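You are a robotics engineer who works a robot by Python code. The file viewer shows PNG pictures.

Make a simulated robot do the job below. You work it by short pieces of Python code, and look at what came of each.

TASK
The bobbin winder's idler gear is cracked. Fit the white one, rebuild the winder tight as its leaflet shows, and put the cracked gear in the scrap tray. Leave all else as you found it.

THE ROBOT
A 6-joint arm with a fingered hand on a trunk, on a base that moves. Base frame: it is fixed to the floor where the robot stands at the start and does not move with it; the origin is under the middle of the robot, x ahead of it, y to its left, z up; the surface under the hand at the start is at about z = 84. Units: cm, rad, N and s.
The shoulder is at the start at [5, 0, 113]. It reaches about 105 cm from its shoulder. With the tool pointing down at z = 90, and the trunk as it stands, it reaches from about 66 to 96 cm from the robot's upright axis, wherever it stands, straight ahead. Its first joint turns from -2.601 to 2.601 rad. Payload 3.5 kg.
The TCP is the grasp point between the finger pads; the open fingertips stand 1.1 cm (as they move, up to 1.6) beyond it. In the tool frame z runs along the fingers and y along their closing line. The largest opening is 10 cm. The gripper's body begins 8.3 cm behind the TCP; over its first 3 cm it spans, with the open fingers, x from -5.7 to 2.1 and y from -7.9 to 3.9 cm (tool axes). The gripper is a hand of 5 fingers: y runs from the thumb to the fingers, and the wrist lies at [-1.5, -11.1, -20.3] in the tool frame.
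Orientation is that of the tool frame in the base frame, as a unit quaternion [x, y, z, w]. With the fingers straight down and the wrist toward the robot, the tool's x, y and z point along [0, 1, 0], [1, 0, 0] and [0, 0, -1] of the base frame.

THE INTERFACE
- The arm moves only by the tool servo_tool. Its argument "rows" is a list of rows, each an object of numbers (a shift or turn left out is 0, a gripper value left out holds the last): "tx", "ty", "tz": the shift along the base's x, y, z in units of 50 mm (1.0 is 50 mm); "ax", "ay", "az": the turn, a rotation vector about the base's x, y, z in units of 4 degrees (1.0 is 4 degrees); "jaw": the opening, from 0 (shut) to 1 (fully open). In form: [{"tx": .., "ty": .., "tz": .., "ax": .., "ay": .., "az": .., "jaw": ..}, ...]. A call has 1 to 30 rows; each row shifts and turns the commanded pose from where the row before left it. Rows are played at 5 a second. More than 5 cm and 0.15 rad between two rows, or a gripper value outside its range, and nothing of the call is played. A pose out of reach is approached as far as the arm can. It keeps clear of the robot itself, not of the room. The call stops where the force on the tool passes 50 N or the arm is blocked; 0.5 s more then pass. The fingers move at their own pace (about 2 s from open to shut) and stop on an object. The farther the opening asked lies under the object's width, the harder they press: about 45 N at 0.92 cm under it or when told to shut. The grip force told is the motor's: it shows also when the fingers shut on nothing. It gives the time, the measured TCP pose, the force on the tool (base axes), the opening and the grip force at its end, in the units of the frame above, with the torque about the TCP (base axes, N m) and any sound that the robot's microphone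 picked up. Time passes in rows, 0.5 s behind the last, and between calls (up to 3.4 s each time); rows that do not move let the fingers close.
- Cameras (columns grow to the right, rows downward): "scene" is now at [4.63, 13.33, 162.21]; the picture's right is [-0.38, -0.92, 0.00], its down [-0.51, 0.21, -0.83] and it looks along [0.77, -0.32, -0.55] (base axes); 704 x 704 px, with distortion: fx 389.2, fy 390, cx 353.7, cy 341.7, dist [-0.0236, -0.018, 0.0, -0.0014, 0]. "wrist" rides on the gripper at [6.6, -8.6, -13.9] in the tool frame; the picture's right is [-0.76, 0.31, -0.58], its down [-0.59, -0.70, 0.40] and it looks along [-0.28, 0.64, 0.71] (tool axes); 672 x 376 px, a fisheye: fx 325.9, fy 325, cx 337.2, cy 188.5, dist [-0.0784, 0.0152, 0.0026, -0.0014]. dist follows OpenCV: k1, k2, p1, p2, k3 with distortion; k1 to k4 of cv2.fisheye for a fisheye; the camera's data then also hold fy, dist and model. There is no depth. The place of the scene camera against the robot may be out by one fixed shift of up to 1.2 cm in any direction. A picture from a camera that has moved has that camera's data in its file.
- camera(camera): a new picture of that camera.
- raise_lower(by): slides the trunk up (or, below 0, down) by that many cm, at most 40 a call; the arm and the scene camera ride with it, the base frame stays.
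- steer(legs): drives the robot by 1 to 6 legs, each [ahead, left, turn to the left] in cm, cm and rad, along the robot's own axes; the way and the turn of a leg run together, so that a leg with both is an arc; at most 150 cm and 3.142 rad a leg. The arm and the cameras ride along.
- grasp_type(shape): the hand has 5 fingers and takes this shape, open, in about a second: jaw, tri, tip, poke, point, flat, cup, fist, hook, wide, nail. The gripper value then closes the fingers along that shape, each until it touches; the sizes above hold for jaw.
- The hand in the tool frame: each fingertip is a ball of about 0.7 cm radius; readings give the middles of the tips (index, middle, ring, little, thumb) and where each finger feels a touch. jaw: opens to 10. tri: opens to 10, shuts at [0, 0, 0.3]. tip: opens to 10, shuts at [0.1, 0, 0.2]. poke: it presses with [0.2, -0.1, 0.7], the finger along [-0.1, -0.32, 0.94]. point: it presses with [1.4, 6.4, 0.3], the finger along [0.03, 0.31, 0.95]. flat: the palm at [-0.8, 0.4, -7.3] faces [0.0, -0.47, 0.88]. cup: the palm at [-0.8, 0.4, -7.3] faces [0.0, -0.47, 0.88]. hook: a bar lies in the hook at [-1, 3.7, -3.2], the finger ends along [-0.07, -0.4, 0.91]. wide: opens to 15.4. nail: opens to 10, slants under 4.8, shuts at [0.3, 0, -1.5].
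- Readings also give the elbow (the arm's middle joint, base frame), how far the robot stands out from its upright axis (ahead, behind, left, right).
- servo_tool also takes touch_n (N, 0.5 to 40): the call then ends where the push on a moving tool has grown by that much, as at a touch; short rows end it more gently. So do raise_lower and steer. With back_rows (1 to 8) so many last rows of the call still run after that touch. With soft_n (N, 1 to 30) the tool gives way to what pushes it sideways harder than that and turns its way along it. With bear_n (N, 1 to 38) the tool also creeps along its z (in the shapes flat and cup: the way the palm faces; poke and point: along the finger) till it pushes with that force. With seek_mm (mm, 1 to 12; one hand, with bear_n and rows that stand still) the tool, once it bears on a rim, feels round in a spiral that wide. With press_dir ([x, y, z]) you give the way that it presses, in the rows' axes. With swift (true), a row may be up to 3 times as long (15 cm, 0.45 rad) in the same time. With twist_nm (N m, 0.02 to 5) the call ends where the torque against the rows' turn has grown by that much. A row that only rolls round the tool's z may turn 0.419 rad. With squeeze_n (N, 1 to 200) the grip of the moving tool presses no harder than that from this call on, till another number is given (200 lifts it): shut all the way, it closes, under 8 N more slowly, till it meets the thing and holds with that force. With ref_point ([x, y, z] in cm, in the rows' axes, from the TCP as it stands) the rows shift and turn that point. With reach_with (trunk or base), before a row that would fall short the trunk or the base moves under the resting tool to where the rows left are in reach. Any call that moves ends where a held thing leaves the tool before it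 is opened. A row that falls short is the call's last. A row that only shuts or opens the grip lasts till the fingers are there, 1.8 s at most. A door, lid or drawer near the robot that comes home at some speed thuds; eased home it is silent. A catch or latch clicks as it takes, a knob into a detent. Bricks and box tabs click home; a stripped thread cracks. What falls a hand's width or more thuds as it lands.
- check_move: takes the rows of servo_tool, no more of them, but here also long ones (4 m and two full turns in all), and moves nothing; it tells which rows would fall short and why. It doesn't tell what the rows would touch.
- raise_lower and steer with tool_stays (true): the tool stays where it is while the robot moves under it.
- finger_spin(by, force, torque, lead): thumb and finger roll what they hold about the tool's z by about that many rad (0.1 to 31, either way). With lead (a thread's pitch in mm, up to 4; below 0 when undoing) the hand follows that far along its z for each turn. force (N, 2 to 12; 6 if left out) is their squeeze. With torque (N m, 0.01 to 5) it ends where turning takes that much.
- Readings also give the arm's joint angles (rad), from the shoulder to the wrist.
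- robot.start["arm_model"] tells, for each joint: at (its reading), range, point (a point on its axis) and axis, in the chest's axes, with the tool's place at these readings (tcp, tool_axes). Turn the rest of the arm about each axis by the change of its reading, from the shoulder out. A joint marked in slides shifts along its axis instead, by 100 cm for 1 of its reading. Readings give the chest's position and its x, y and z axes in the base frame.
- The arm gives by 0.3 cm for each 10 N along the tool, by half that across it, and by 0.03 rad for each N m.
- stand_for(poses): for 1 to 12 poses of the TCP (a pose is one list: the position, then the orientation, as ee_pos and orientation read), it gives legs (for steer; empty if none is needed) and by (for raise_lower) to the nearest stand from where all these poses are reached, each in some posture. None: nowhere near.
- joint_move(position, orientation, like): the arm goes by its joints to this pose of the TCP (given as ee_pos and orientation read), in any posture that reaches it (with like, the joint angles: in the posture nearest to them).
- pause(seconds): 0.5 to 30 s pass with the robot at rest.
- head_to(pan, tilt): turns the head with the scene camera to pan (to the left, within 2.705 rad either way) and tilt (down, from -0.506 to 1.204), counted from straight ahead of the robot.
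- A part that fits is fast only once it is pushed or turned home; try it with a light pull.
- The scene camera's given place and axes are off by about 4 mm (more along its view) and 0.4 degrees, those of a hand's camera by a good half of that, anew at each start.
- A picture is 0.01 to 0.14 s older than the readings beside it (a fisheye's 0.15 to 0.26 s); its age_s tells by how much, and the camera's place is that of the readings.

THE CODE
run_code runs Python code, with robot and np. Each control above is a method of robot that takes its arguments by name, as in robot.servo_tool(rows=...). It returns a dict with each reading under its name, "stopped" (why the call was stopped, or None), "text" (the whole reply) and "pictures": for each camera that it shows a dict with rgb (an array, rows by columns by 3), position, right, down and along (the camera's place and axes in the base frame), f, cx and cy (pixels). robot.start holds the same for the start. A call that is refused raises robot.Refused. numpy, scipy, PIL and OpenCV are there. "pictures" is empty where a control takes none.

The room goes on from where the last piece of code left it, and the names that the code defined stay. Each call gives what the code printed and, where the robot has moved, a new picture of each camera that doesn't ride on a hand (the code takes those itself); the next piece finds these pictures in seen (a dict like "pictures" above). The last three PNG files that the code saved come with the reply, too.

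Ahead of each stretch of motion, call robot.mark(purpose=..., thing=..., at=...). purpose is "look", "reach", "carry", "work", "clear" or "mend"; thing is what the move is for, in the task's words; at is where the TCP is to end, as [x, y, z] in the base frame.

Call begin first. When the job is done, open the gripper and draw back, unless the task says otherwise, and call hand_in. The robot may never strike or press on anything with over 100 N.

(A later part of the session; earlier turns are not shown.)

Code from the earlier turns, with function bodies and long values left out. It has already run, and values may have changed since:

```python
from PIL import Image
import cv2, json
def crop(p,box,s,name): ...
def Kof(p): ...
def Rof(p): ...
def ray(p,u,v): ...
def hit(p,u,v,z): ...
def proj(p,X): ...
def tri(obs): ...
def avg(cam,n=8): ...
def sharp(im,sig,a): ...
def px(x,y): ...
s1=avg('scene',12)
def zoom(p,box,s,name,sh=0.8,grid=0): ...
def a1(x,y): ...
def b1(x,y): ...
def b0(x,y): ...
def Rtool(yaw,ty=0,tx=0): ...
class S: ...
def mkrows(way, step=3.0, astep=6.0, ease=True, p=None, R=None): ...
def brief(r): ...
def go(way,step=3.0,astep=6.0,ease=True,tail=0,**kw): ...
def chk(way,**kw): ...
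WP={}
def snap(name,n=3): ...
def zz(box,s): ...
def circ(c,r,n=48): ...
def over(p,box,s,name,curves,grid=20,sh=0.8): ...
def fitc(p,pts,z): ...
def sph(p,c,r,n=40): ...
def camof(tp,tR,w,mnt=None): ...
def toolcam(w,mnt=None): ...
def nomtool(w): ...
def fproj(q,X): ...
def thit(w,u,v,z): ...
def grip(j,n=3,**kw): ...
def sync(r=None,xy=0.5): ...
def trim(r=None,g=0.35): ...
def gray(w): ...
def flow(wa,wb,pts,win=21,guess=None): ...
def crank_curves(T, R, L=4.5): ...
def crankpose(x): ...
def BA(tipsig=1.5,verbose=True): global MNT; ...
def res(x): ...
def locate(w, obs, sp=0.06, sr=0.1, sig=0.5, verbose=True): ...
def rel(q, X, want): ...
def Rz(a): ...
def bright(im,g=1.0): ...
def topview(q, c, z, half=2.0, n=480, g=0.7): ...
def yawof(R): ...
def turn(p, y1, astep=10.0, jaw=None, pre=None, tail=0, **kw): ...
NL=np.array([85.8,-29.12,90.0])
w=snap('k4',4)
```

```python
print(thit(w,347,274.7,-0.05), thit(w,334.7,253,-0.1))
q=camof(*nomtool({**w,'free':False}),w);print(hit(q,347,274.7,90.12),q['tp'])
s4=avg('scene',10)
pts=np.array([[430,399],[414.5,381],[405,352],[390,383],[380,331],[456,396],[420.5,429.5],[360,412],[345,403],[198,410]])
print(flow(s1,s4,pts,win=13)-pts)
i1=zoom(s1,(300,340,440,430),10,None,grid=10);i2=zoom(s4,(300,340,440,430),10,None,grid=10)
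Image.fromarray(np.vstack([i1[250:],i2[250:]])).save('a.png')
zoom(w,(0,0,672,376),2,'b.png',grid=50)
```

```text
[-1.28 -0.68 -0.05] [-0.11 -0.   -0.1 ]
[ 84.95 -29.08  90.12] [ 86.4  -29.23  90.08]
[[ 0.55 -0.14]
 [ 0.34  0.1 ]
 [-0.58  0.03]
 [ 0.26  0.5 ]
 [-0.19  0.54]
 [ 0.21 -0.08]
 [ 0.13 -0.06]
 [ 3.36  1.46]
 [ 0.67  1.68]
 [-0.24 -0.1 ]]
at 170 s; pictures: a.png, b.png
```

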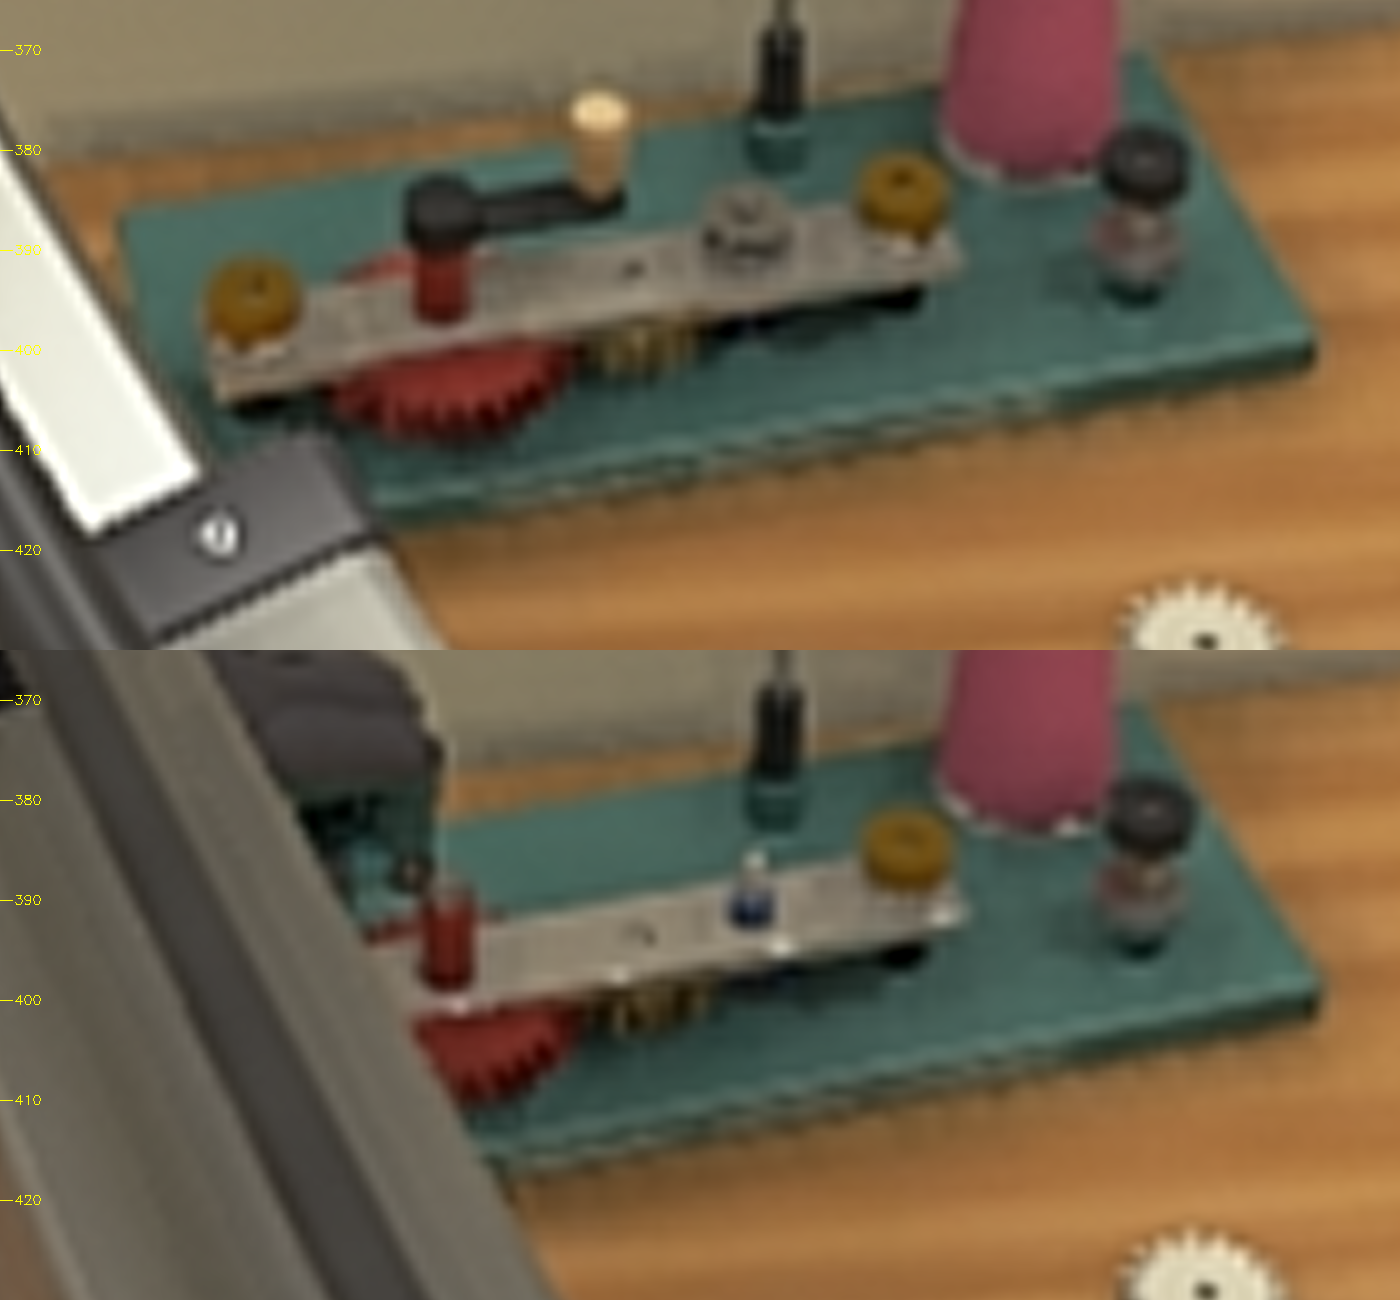

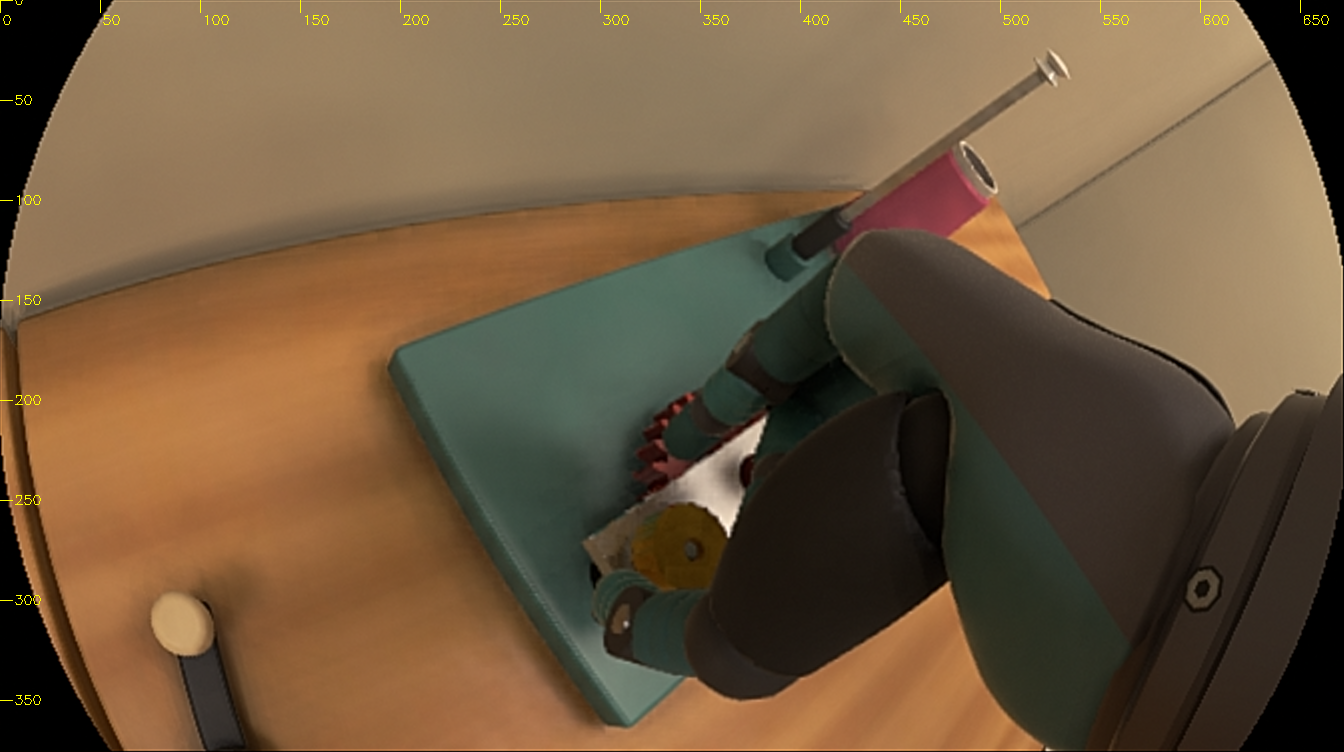

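```python
S.p=np.array([86.38,-29.19,90.07])
r=robot.grasp_type(shape='tri');S.jaw=1.0;S.last=r;brief(r);print(r['fingertips'])
AX=np.array([-0.08,0.0])   # where a centred round part lies in the tool frame, by the camera
def toolshift(v): return S.R@np.array([v[0],v[1],0.])
d=toolshift(np.array([-1.28,-0.68])-AX)
r=go([(S.p+d,Rtool(-90),0.4)],astep=8,tail=3);trim();print(r['fingertips'])
w=snap('k5',4)
zoom(w,(230,170,430,350),5,'a.png',grid=20)
```

```text
t 170.6 pos [86.38, -29.17, 90.03] d [ 0.    0.02 -0.04] drot [-0.13  0.09 -0.21] F [0.7, 0.3, -0.1] T [0.0, -0.03, 0.02] gap 9.93 gf 0.0 stop None
[[0.76, 5.53, -0.07], [-0.96, 5.19, 0.47], [-2.41, -1.71, -4.08], [-3.32, -1.6, -4.76], [0.02, -5.71, 0.26]]
t 172.7 pos [84.43, -28.95, 90.05] d [-0.58  0.06 -0.02] drot [-0.11  0.23 -0.23] F [-0.8, 0.5, 0.1] T [0.01, -0.01, -0.02] gap 3.69 gf 0.1 stop None
   > mean force: [0.14, 0.03, 0.21]
   > joints allow a turn about the tool's z of: [0.524, -3.142]
[[0.8, 2.35, 0.42], [-0.77, 2.49, 0.34], [-2.41, -1.76, -4.17], [-3.24, -1.6, -4.97], [0.14, -2.39, 0.25]]
at 173 s; pictures: scene, a.png
```

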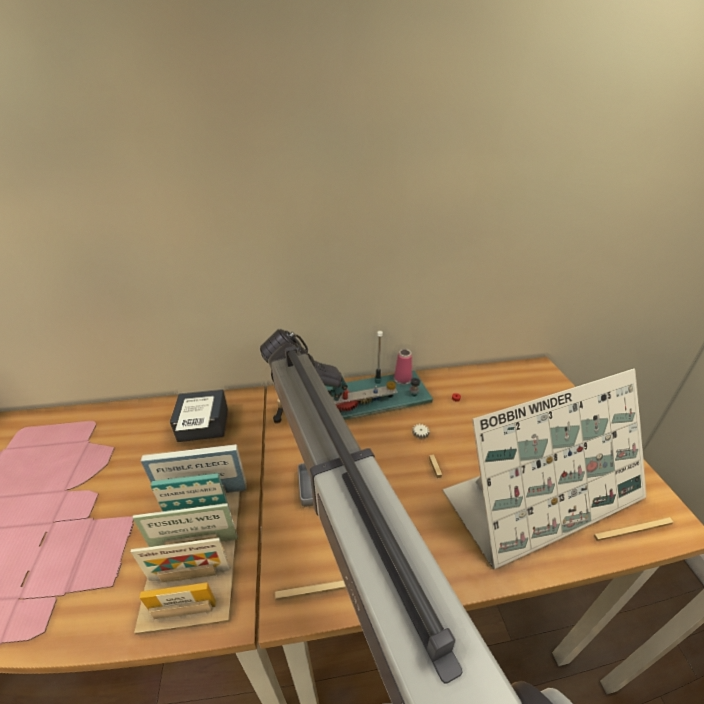

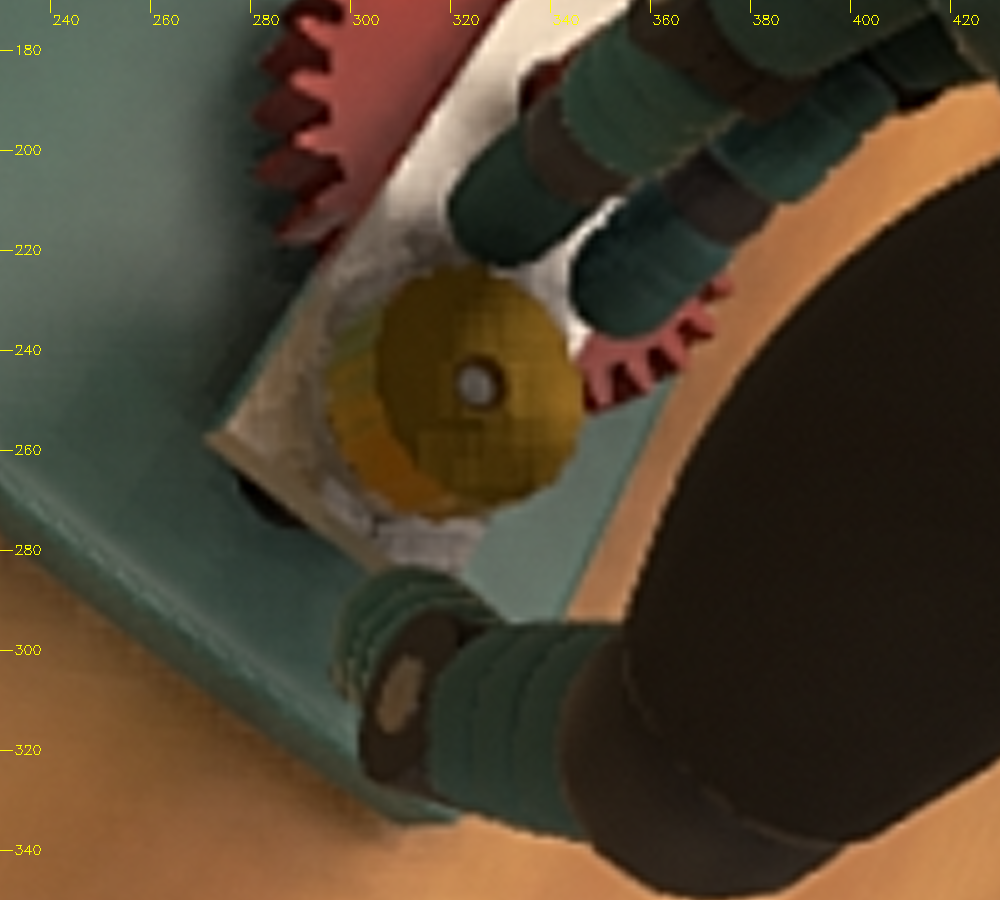

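```python
S.p=np.array([84.45,-28.93,90.05])
v=thit(w,326,246.6,-0.08);print(v)
robot.mark(purpose="work",thing="left thumb nut",at=[85,-29.05,90])
r=go([(S.p+toolshift(v[:2]-AX)-[0,0,0.08],)],ease=False)
snap('k6',3)
r=grip(0.0,n=1,squeeze_n=8)
snap('k7',3)
if np.hypot(*r['force'][:2])<4:
    r=turn(S.p,-63,astep=9,ease=False);snap('k8',3);print(r['fingertips'])
Image.fromarray(bright(np.hstack([zoom(WP['k%d'%i],(295,205,375,295),6,None,grid=10) for i in (6,7,8)]),0.7)).save('a.png')
```

```text
[ 0.49  0.03 -0.08]
t 173.2 pos [85.24, -28.93, 89.93] d [ 0.22  0.04 -0.04] drot [-0.07  0.15 -0.15] F [0.4, 0.2, 0.1] T [-0.05, 0.04, 0.01] gap 3.83 gf 0.1 stop None
   > joints allow a turn about the tool's z of: [0.349, -2.967]
t 174.7 pos [85.21, -28.93, 89.92] d [ 0.19  0.04 -0.05] drot [-0.07  0.15 -0.15] F [-0.1, -1.2, -0.2] T [0.0, 0.01, 0.0] gap 1.89 gf 5.7 stop None
   > mean force: [-0.1, -0.31, 0.08]
   > touch: [[0.67, 0.96, 0.4], [-0.53, 1.05, 0.41], -, -, [0.12, -1.31, 0.25]]
   > joints allow a turn about the tool's z of: [0.349, -2.967]
[[0.89, 1.47, 0.39], [-0.84, 1.55, 0.35], [-2.29, -1.87, -4.44], [-3.18, -1.66, -5.28], [0.07, -1.89, 0.35]]
t 176.0 pos [85.12, -29.03, 90.04] d [ 0.1  -0.06  0.07] drot [ 0.   0.  -0.4] F [-0.8, -2.0, -0.2] T [-0.03, -0.01, -0.06] gap 1.77 gf 8.1 stop None
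   > touch: [[0.56, 1.01, 0.36], [-0.72, 1.11, 0.36], -, -, [0.1, -1.34, 0.31]]
   > joints allow a turn about the tool's z of: [0.873, -2.618]
[[0.86, 1.41, 0.37], [-0.84, 1.55, 0.35], [-2.3, -2.01, -5.36], [-3.19, -1.75, -6.22], [0.09, -1.8, 0.32]]
at 176 s; pictures: scene, a.png
```

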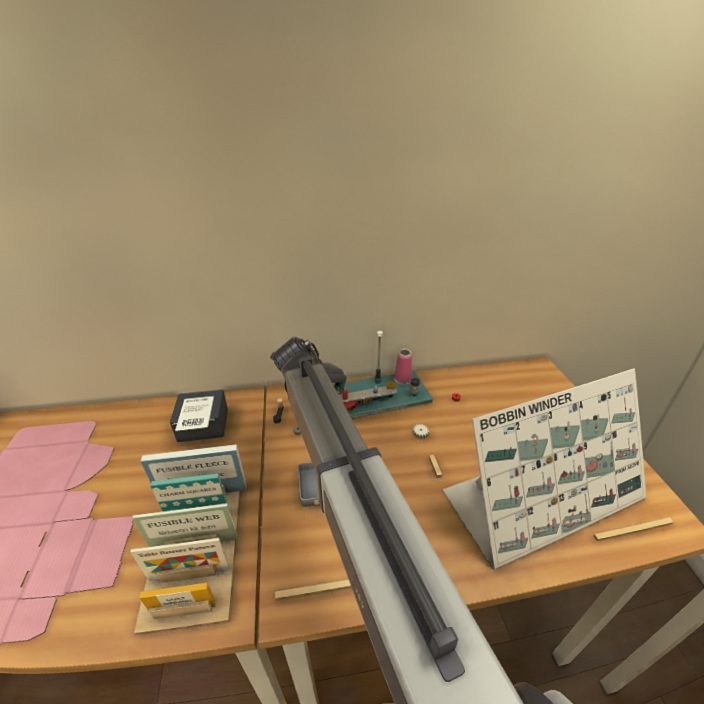

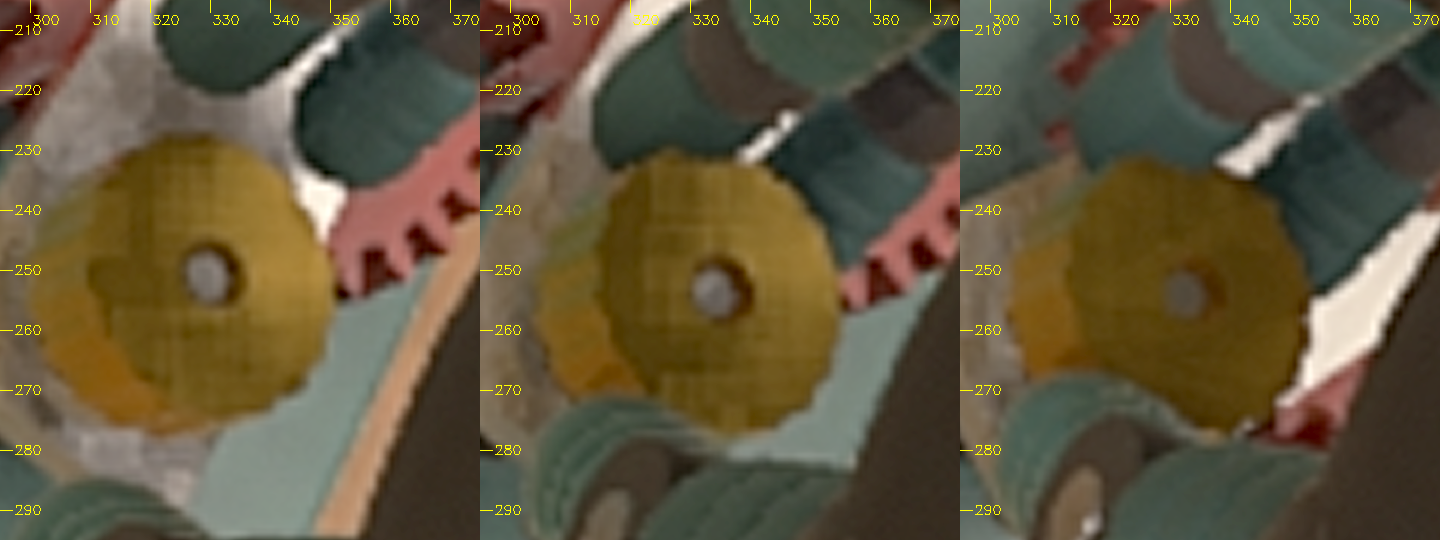

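```python
trim(g=0.5)
r=turn(S.p,48,astep=11,tail=1);snap('k9',4);print(r['fingertips'])
Image.fromarray(bright(np.hstack([zoom(WP['k%d'%i],(300,220,360,285),8,None,grid=10) for i in (7,8,9)]),0.7)).save('a.png')
```

```text
t 179.1 pos [85.22, -28.96, 89.96] d [ 0.15  0.04 -0.04] drot [ 0.07 -0.15  0.16] F [1.2, 0.7, 0.4] T [0.03, -0.03, -0.08] gap 1.68 gf 7.7 stop None
   > touch: [[0.83, 0.96, 0.3], [-0.55, 0.93, 0.25], -, -, [-0.26, -1.22, 0.12]]
   > joints allow a turn about the tool's z of: [2.793, -0.524]
[[0.92, 1.45, 0.44], [-1.0, 1.43, 0.26], [-2.32, -1.93, -5.42], [-3.19, -1.75, -6.22], [-0.44, -1.81, 0.23]]
at 179 s; pictures: scene, a.png
```

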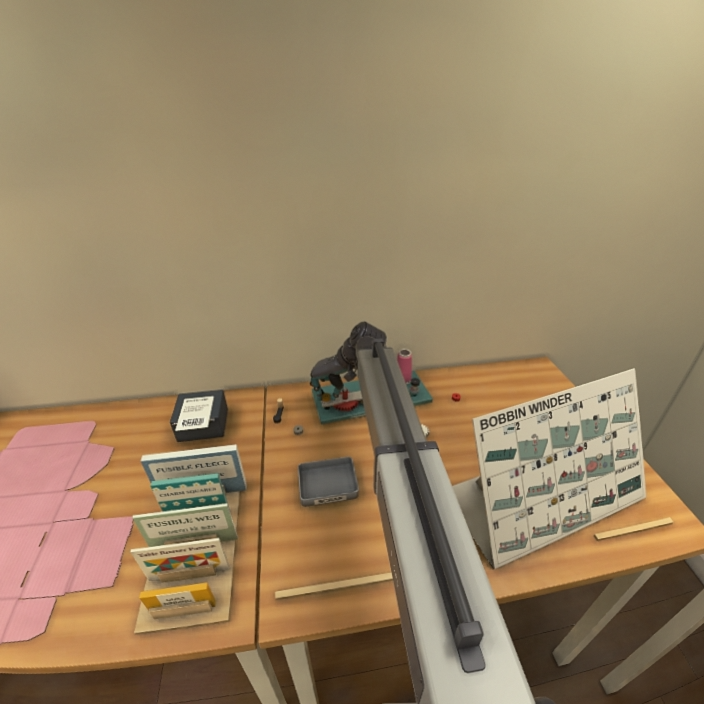

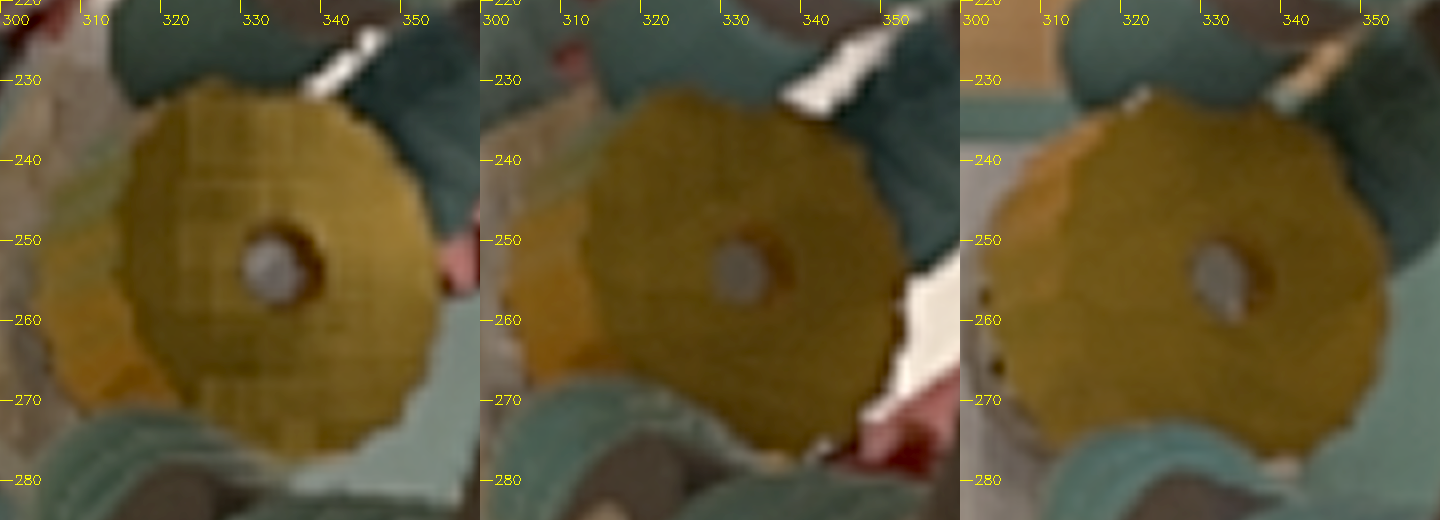

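```python
r=grip(0.4,n=0)
r=turn(S.p,-88,astep=13,tail=1); trim()
w=snap('k10',3)
r=grip(0.0,n=2,squeeze_n=22)
snap('k11',3)
Image.fromarray(bright(np.hstack([zoom(WP['k%d'%i],(295,205,375,295),6,None,grid=10) for i in (10,11)]),0.7)).save('a.png')
```

```text
t 180.8 pos [85.19, -29.0, 89.97] d [ 0.12 -0.   -0.03] drot [ 0.07 -0.15  0.16] F [0.0, -0.3, 0.2] T [0.02, -0.05, -0.01] gap 4.06 gf 0.1 stop None
   > mean force: [0.22, 0.59, -0.11]
   > joints allow a turn about the tool's z of: [2.793, -0.524]
[[0.88, 2.72, 0.44], [-0.88, 2.72, 0.37], [-2.26, -1.79, -4.19], [-3.32, -1.67, -5.02], [-0.13, -2.8, 0.25]]
t 183.8 pos [85.19, -28.93, 89.97] d [ 0.12  0.07 -0.03] drot [ 0.11  0.   -0.17] F [-0.5, -0.6, -0.2] T [0.01, -0.02, 0.0] gap 4.06 gf 0.2 stop None
   > joints allow a turn about the tool's z of: [0.524, -2.967]
t 185.7 pos [85.08, -29.01, 90.0] d [-0.03 -0.04  0.01] drot [0.07 0.   0.01] F [-1.2, -0.6, 0.7] T [-0.04, 0.02, -0.05] gap 1.77 gf 16.8 stop None
   > mean force: [-0.28, -0.41, 0.18]
   > touch: [[0.75, 1.11, 0.39], [-0.63, 1.05, 0.48], -, -, [0.12, -1.16, 0.26]]
   > joints allow a turn about the tool's z of: [0.524, -2.967]
[[0.87, 1.46, 0.37], [-0.8, 1.51, 0.44], [-2.35, -1.9, -4.65], [-3.16, -1.8, -5.61], [0.02, -1.62, 0.19]]
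at 186 s; pictures: scene, a.png
```

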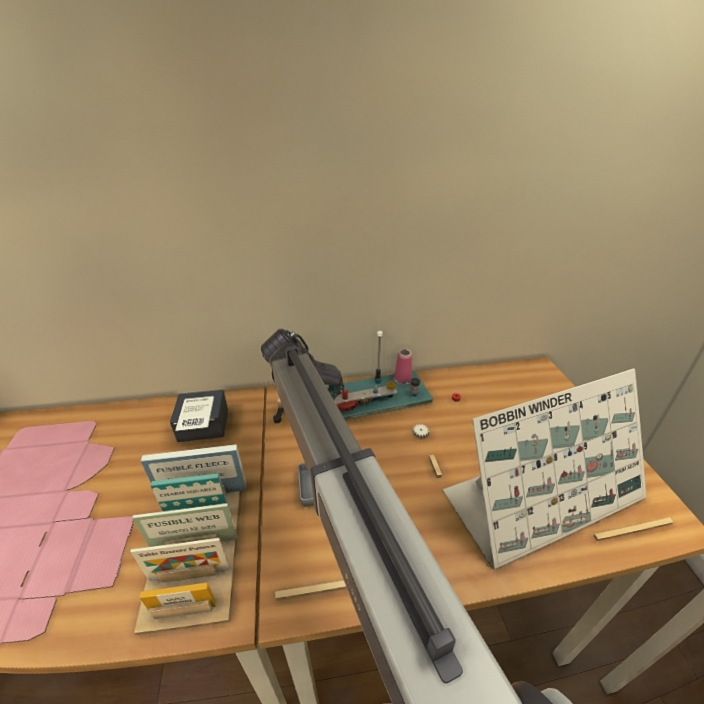

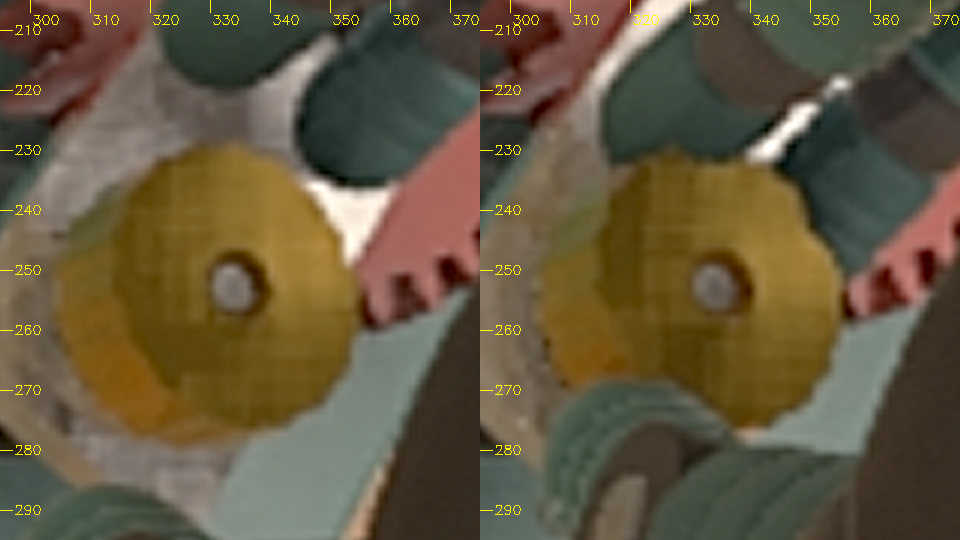

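```python
pk=0
for i in range(7):
    r=turn(S.p,yawof(S.R)+10,astep=5,ease=False); print('    ',r['fingertips'][0],r['fingertips'][1],r['fingertips'][4])
    snap('m%d'%i,2)
    tz=-r['wrist_torque'][2]
    if tz<pk-0.06 or np.hypot(*r['force'][:2])>6 or abs(r['fingertips'][4][0])>0.7: break
    pk=max(pk,tz)
ims=[zoom(WP['m%d'%j],(300,220,360,285),6,None) for j in range(i+1)]
while len(ims)<8: ims.append(ims[0]*0)
Image.fromarray(bright(np.vstack([np.hstack(ims[:4]),np.hstack(ims[4:])]),0.7)).save('a.png')
```

```text
t 186.8 pos [85.03, -29.03, 89.98] d [-0.08 -0.06 -0.01] drot [-0.14  0.22 -0.01] F [-3.2, -0.8, 0.2] T [-0.06, 0.05, -0.04] gap 1.65 gf 22.0 stop None
   > touch: [[0.75, 1.24, 0.42], [-0.68, 0.99, 0.34], -, -, [0.27, -1.21, 0.29]]
   > joints allow a turn about the tool's z of: [0.698, -2.793]
     [0.88, 1.57, 0.4] [-0.91, 1.26, 0.41] [0.19, -1.79, 0.16]
t 187.6 pos [84.94, -29.05, 89.89] d [-0.17 -0.08 -0.1 ] drot [-0.18  0.32 -0.15] F [-4.2, -0.9, -0.4] T [-0.04, -0.01, -0.15] gap 1.56 gf 22.1 stop None
   > touch: [[0.52, 1.18, 0.42], [-0.71, 1.02, 0.27], -, -, [0.25, -1.17, 0.24]]
   > joints allow a turn about the tool's z of: [0.873, -2.618]
     [0.87, 1.53, 0.35] [-0.97, 1.27, 0.33] [0.24, -1.61, 0.26]
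t 188.3 pos [84.96, -28.98, 89.99] d [-0.15 -0.01 -0.  ] drot [-0.14  0.08 -0.15] F [-6.0, -1.0, -0.8] T [0.01, -0.02, -0.24] gap 1.53 gf 21.6 stop None
   > touch: [[0.58, 1.26, 0.37], [-0.71, 0.88, 0.28], -, -, [0.27, -1.23, 0.15]]
   > joints allow a turn about the tool's z of: [1.047, -2.443]
     [0.87, 1.53, 0.35] [-0.98, 1.16, 0.3] [0.36, -1.54, 0.25]
at 188 s; pictures: scene, a.png
```

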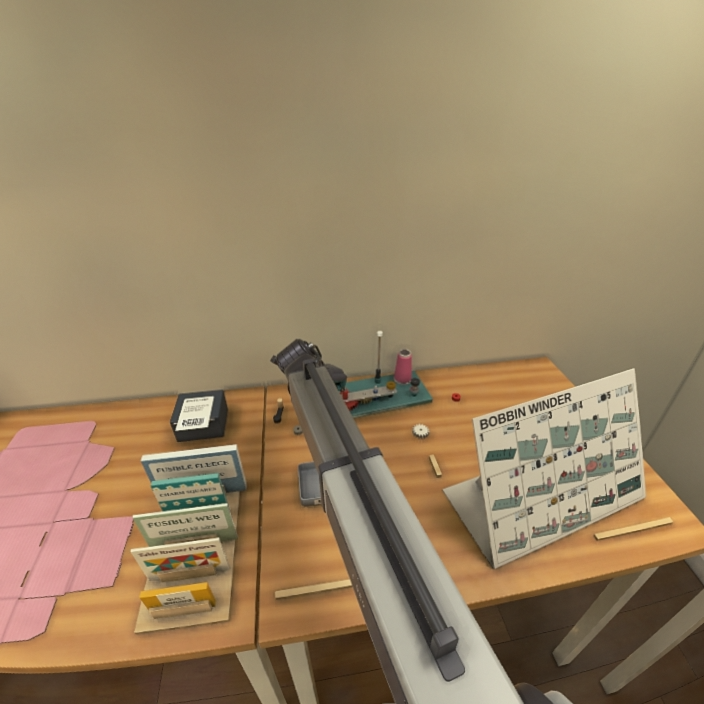

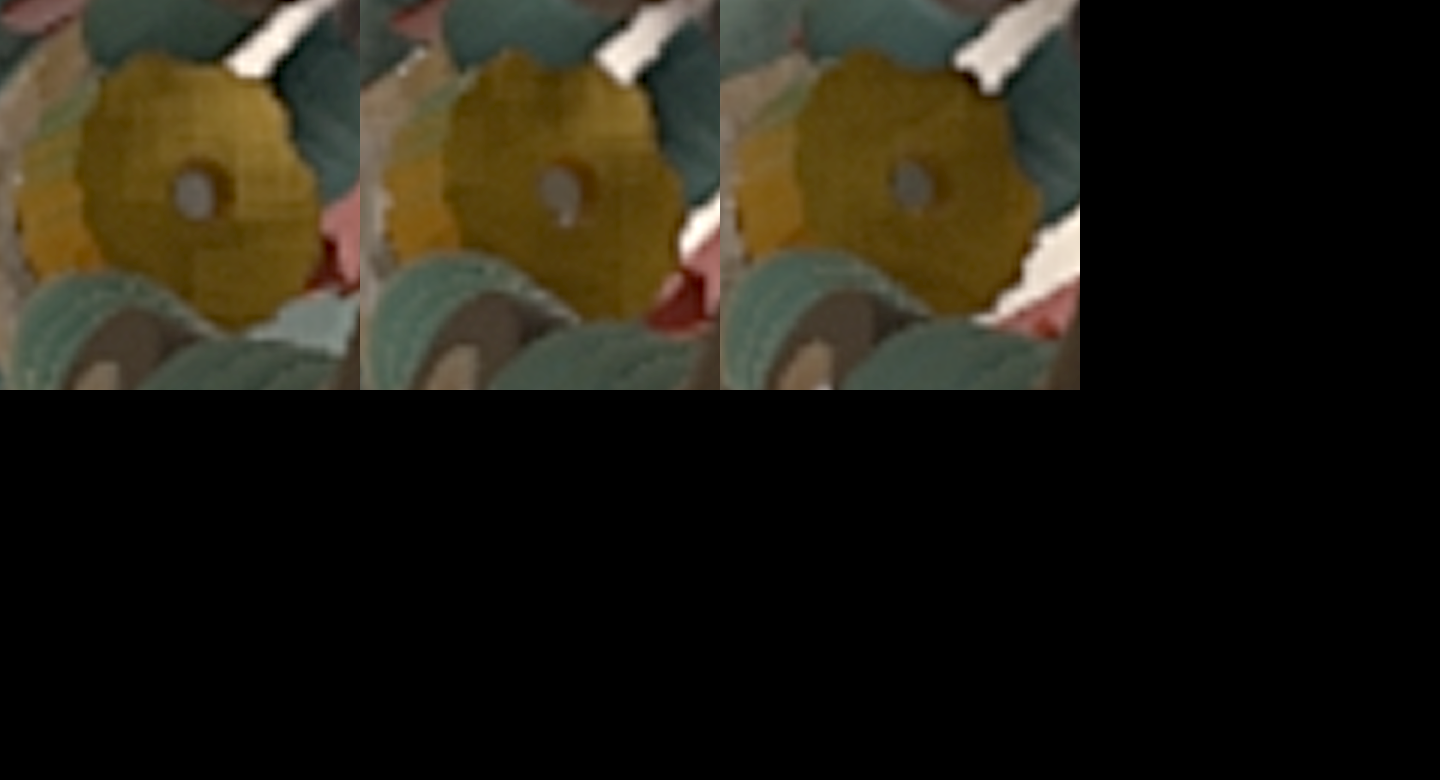

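```python
pk=0.24
for i in range(7):
    f=np.array(S.last['force']);f[2]=0
    r=turn(S.p+0.025*f,yawof(S.R)+6,astep=3,ease=False); print('    ',r['fingertips'][0],r['fingertips'][1],r['fingertips'][4])
    snap('m%d'%i,2)
    tz=-r['wrist_torque'][2]
    if tz<pk-0.07 or tz>0.5 or np.hypot(*r['force'][:2])>7 or abs(r['fingertips'][4][0])>0.8: break
    pk=max(pk,tz)
ims=[zoom(WP['m%d'%j],(300,220,360,285),6,None) for j in range(i+1)]
while len(ims)<8: ims.append(ims[0]*0)
Image.fromarray(bright(np.vstack([np.hstack(ims[:4]),np.hstack(ims[4:])]),0.7)).save('a.png')
```

```text
t 189.1 pos [84.82, -29.09, 89.97] d [-0.14 -0.09 -0.02] drot [-0.15  0.07 -0.38] F [-3.7, -2.2, -0.4] T [-0.04, -0.01, -0.31] gap 1.42 gf 21.9 stop None
   > touch: [[0.68, 1.35, 0.36], [-0.58, 1.04, 0.27], -, -, [0.18, -1.16, 0.2]]
   > joints allow a turn about the tool's z of: [1.047, -2.443]
     [0.82, 1.61, 0.36] [-1.0, 1.2, 0.28] [0.36, -1.54, 0.25]
t 190.0 pos [84.9, -29.49, 89.97] d [ 0.03 -0.44 -0.02] drot [-0.17 -0.19 -0.25] F [3.0, -9.7, 1.5] T [-0.01, 0.02, 0.02] gap 1.12 gf 21.7 stop None
   > touch: [[0.7, 0.97, 0.26], -, -, -, [-0.99, 0.35, -0.1]]
   > joints allow a turn about the tool's z of: [1.222, -2.269]
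     [0.92, 1.34, 0.22] [-1.11, 0.96, 0.17] [-1.15, 0.19, -0.66]
at 190 s; pictures: scene, a.png
```

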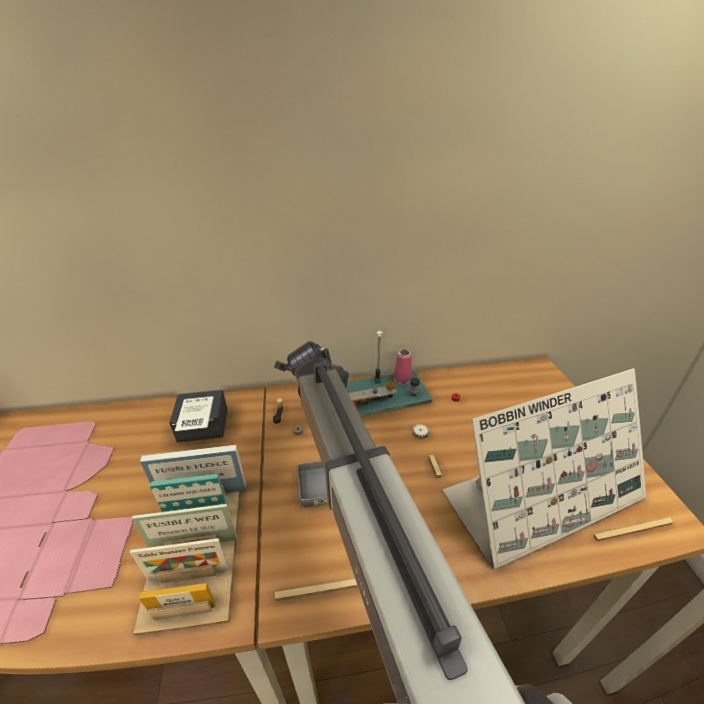

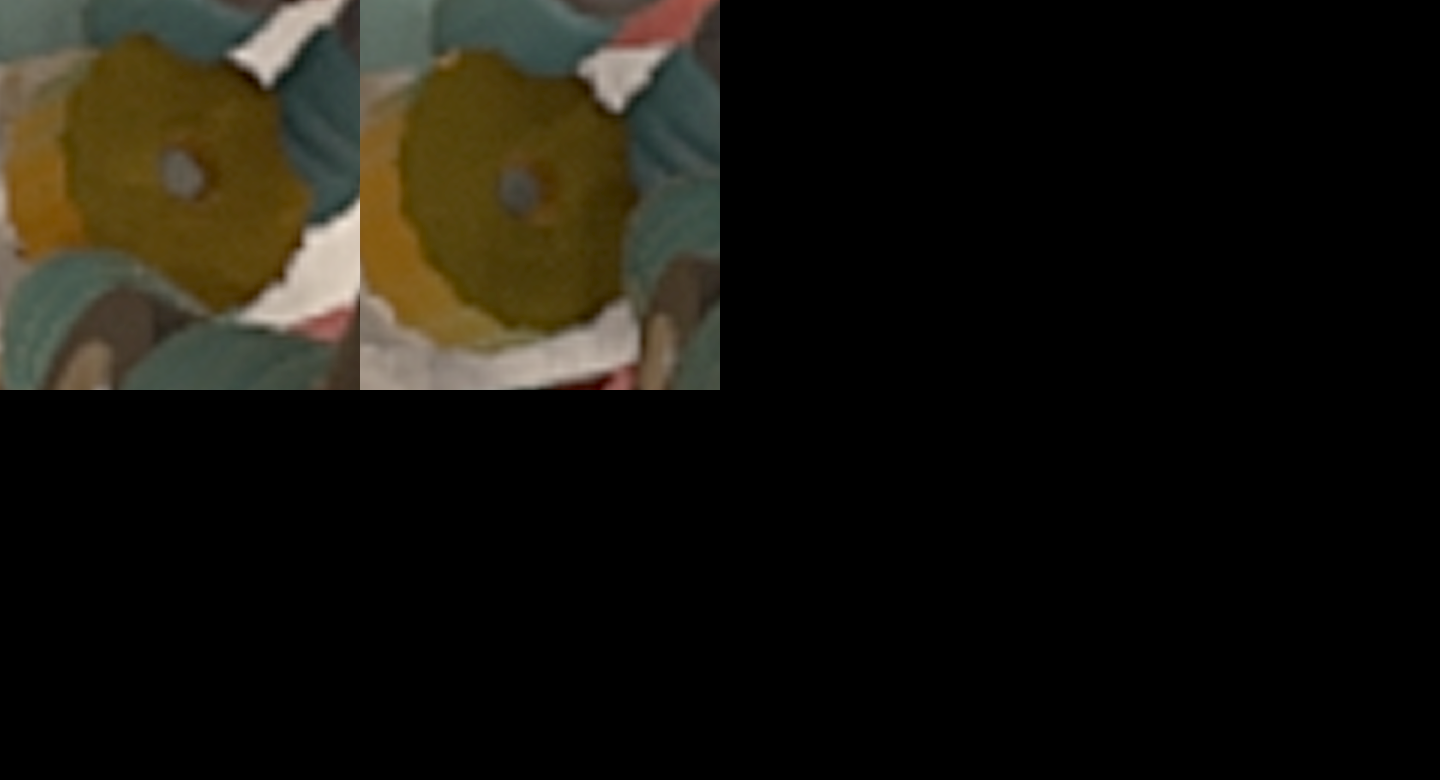

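```python
robot.mark(purpose="mend",thing="left thumb nut",at=list(S.p))
r=grip(0.42,n=2)
w=snap('k12',4)
zoom(w,(230,170,430,350),5,'a.png',grid=20)
```

```text
t 192.6 pos [84.94, -29.35, 90.02] d [ 0.07 -0.3   0.03] drot [-0.23 -0.34 -0.25] F [-0.4, -0.1, 0.2] T [0.0, 0.02, 0.0] gap 4.3 gf 0.1 stop None
   > mean force: [0.99, -3.46, 1.47]
   > joints allow a turn about the tool's z of: [1.222, -2.269]
[[0.91, 2.79, 0.41], [-0.94, 2.7, 0.38], [-2.38, -1.7, -4.1], [-3.35, -1.67, -4.93], [0.02, -2.88, 0.25]]
at 193 s; pictures: scene, a.png
```

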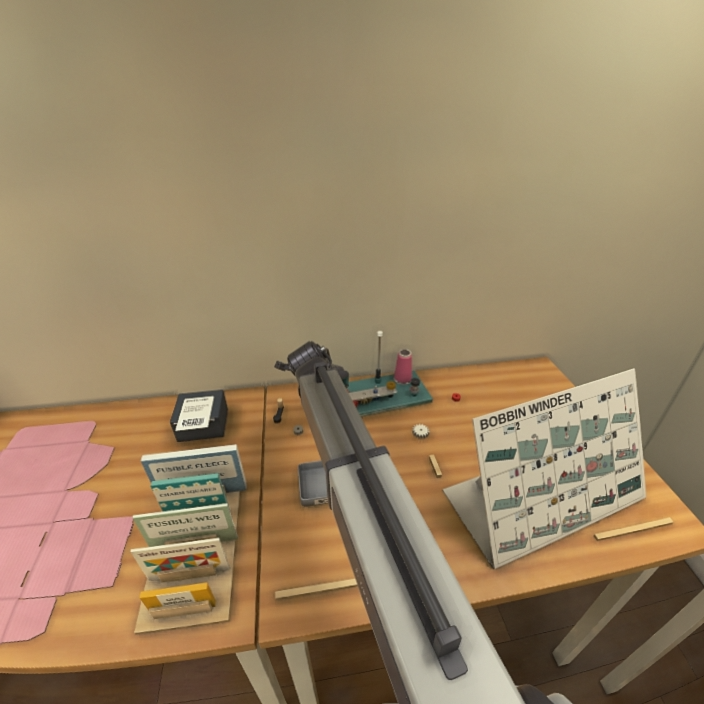

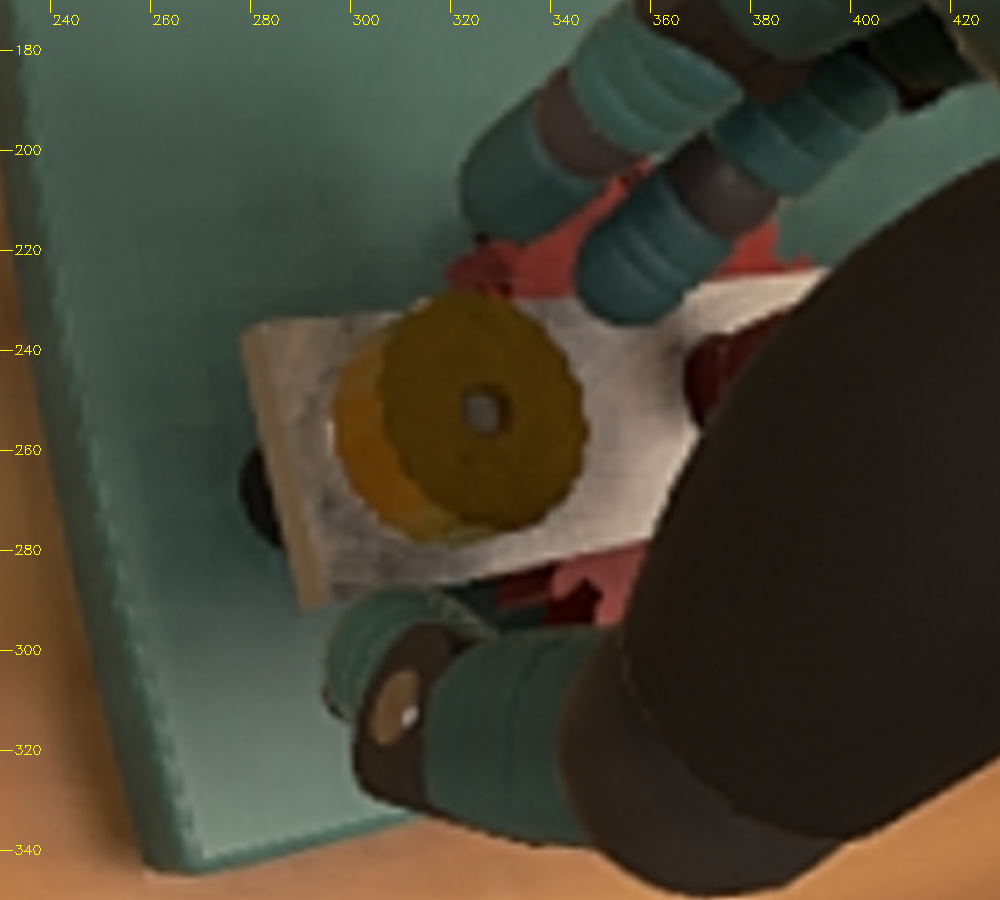

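```python
robot.mark(purpose="work",thing="left thumb nut",at=[85.1,-28.97,90])
r=turn([85.1,-28.96,89.98],-88,astep=12,tail=1)
w=snap('k13',3)
def nutpix(w,guess=(334.5,253)):
    # centre of the nut's bore: best ring template near the guess
    g=w['rgbf'];b=g[...,2]/(g[...,0]+8)   # bluish stud against the brass
    x0,y0=int(guess[0])-12,int(guess[1])-12
    p=cv2.GaussianBlur(b[y0:y0+25,x0:x0+25].astype(np.float32),(0,0),1.5)
    m=np.clip(p-(np.median(p)+0.5*(p[4:-4,4:-4].max()-np.median(p))),0,None);m[:3]=0;m[-3:]=0;m[:,:3]=0;m[:,-3:]=0
    Y,X=np.mgrid[:25,:25];return np.array([(m*X).sum()/m.sum()+x0,(m*Y).sum()/m.sum()+y0])
print(nutpix(WP['k10']),nutpix(w))
r=grip(0.0,n=1,squeeze_n=8)
snap('k14',3)
r=turn(S.p,-43,astep=9,tail=1);snap('k15',3);print(r['fingertips'])
Image.fromarray(bright(np.hstack([zoom(WP['k%d'%i],(300,220,360,285),8,None,grid=10) for i in (13,14,15)]),0.7)).save('a.png')
```

```text
t 194.1 pos [85.07, -28.89, 89.93] d [-0.03  0.07 -0.05] drot [-0.11 -0.    0.06] F [0.2, 0.1, 0.1] T [-0.03, 0.0, 0.0] gap 4.31 gf 0.0 stop None
   > joints allow a turn about the tool's z of: [0.524, -2.967]
[333.47 252.82] [334.47 252.19]
t 196.0 pos [85.06, -28.93, 89.93] d [-0.04  0.03 -0.05] drot [-0.12  0.11  0.18] F [1.5, -2.4, -0.2] T [-0.01, -0.05, -0.03] gap 1.8 gf 6.4 stop None
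   > mean force: [0.26, -0.59, 0.2]
   > touch: [[0.68, 1.11, 0.41], [-0.7, 1.15, 0.42], -, -, [-0.14, -1.24, 0.36]]
   > joints allow a turn about the tool's z of: [0.524, -2.967]
[[0.96, 1.53, 0.42], [-0.89, 1.59, 0.39], [-2.32, -1.94, -4.83], [-3.1, -1.7, -5.77], [0.14, -1.73, 0.31]]
t 197.9 pos [85.08, -28.9, 89.93] d [-0.02  0.06 -0.05] drot [ 0.2  -0.16 -0.08] F [2.4, 1.1, 0.1] T [-0.02, 0.01, -0.08] gap 1.96 gf 8.3 stop None
   > touch: [[0.57, 0.94, 0.47], [-0.68, 1.08, 0.29], -, -, [0.1, -1.29, 0.16]]
   > joints allow a turn about the tool's z of: [1.222, -2.269]
[[0.81, 1.48, 0.41], [-0.91, 1.59, 0.24], [-2.33, -1.9, -5.44], [-3.18, -1.74, -6.32], [0.27, -1.65, 0.26]]
at 198 s; pictures: scene, a.png
```

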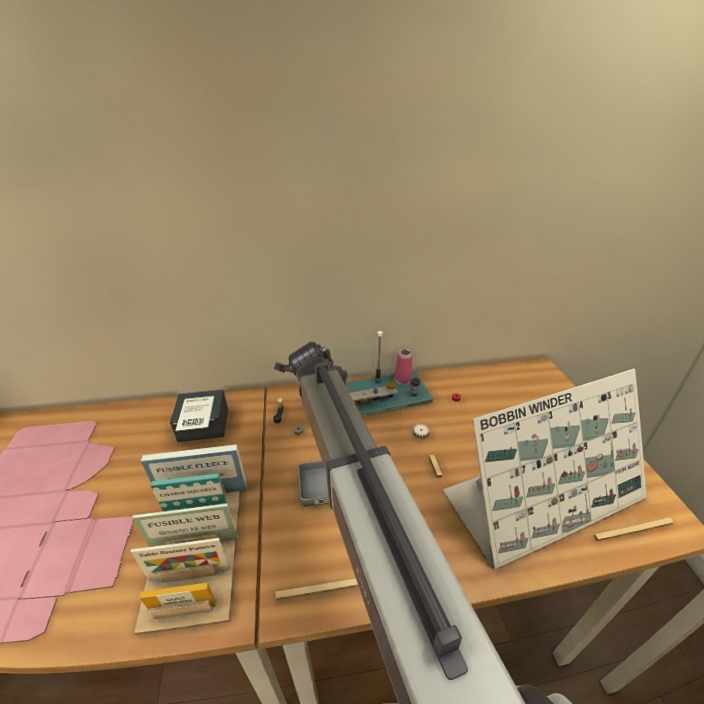

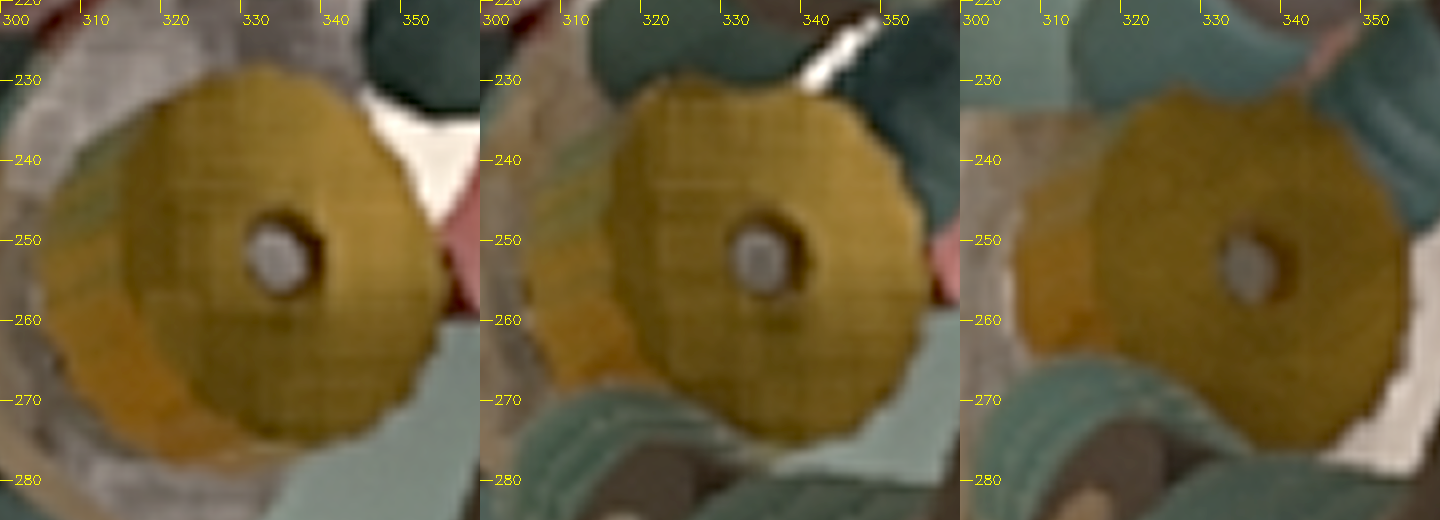

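```python
ims=[]
for n,uv in (('nL4',(334.8,253.5)),('k5',(326,246.6)),('k10',(334.6,252.7)),('k13',(335.6,252.0)),('nL0',(334.6,252.7)),('k12',(327.2,251.7))):
    q=camof(*nomtool({**WP[n],'free':False}),WP[n]);c=hit(q,*uv,90.1);print(n,c)
    im=topview(q,c,90.1,half=1.7)
    for a in range(0,360,18):
        cv2.circle(im,(int(240+205*np.cos(np.radians(a))),int(240+205*np.sin(np.radians(a)))),2,(255,255,0),-1)
    ims.append(im)
Image.fromarray(np.vstack([np.hstack(ims[:3]),np.hstack(ims[3:])])).save('a.png')
```

```text
nL4 [ 85.8 -29.1  90.1]
k5 [ 84.99 -29.08  90.1 ]
k10 [ 85.13 -28.93  90.1 ]
k13 [ 85.11 -28.91  90.1 ]
nL0 [ 85.8  -29.23  90.1 ]
k12 [ 85.05 -29.07  90.1 ]
at 198 s; pictures: a.png
```

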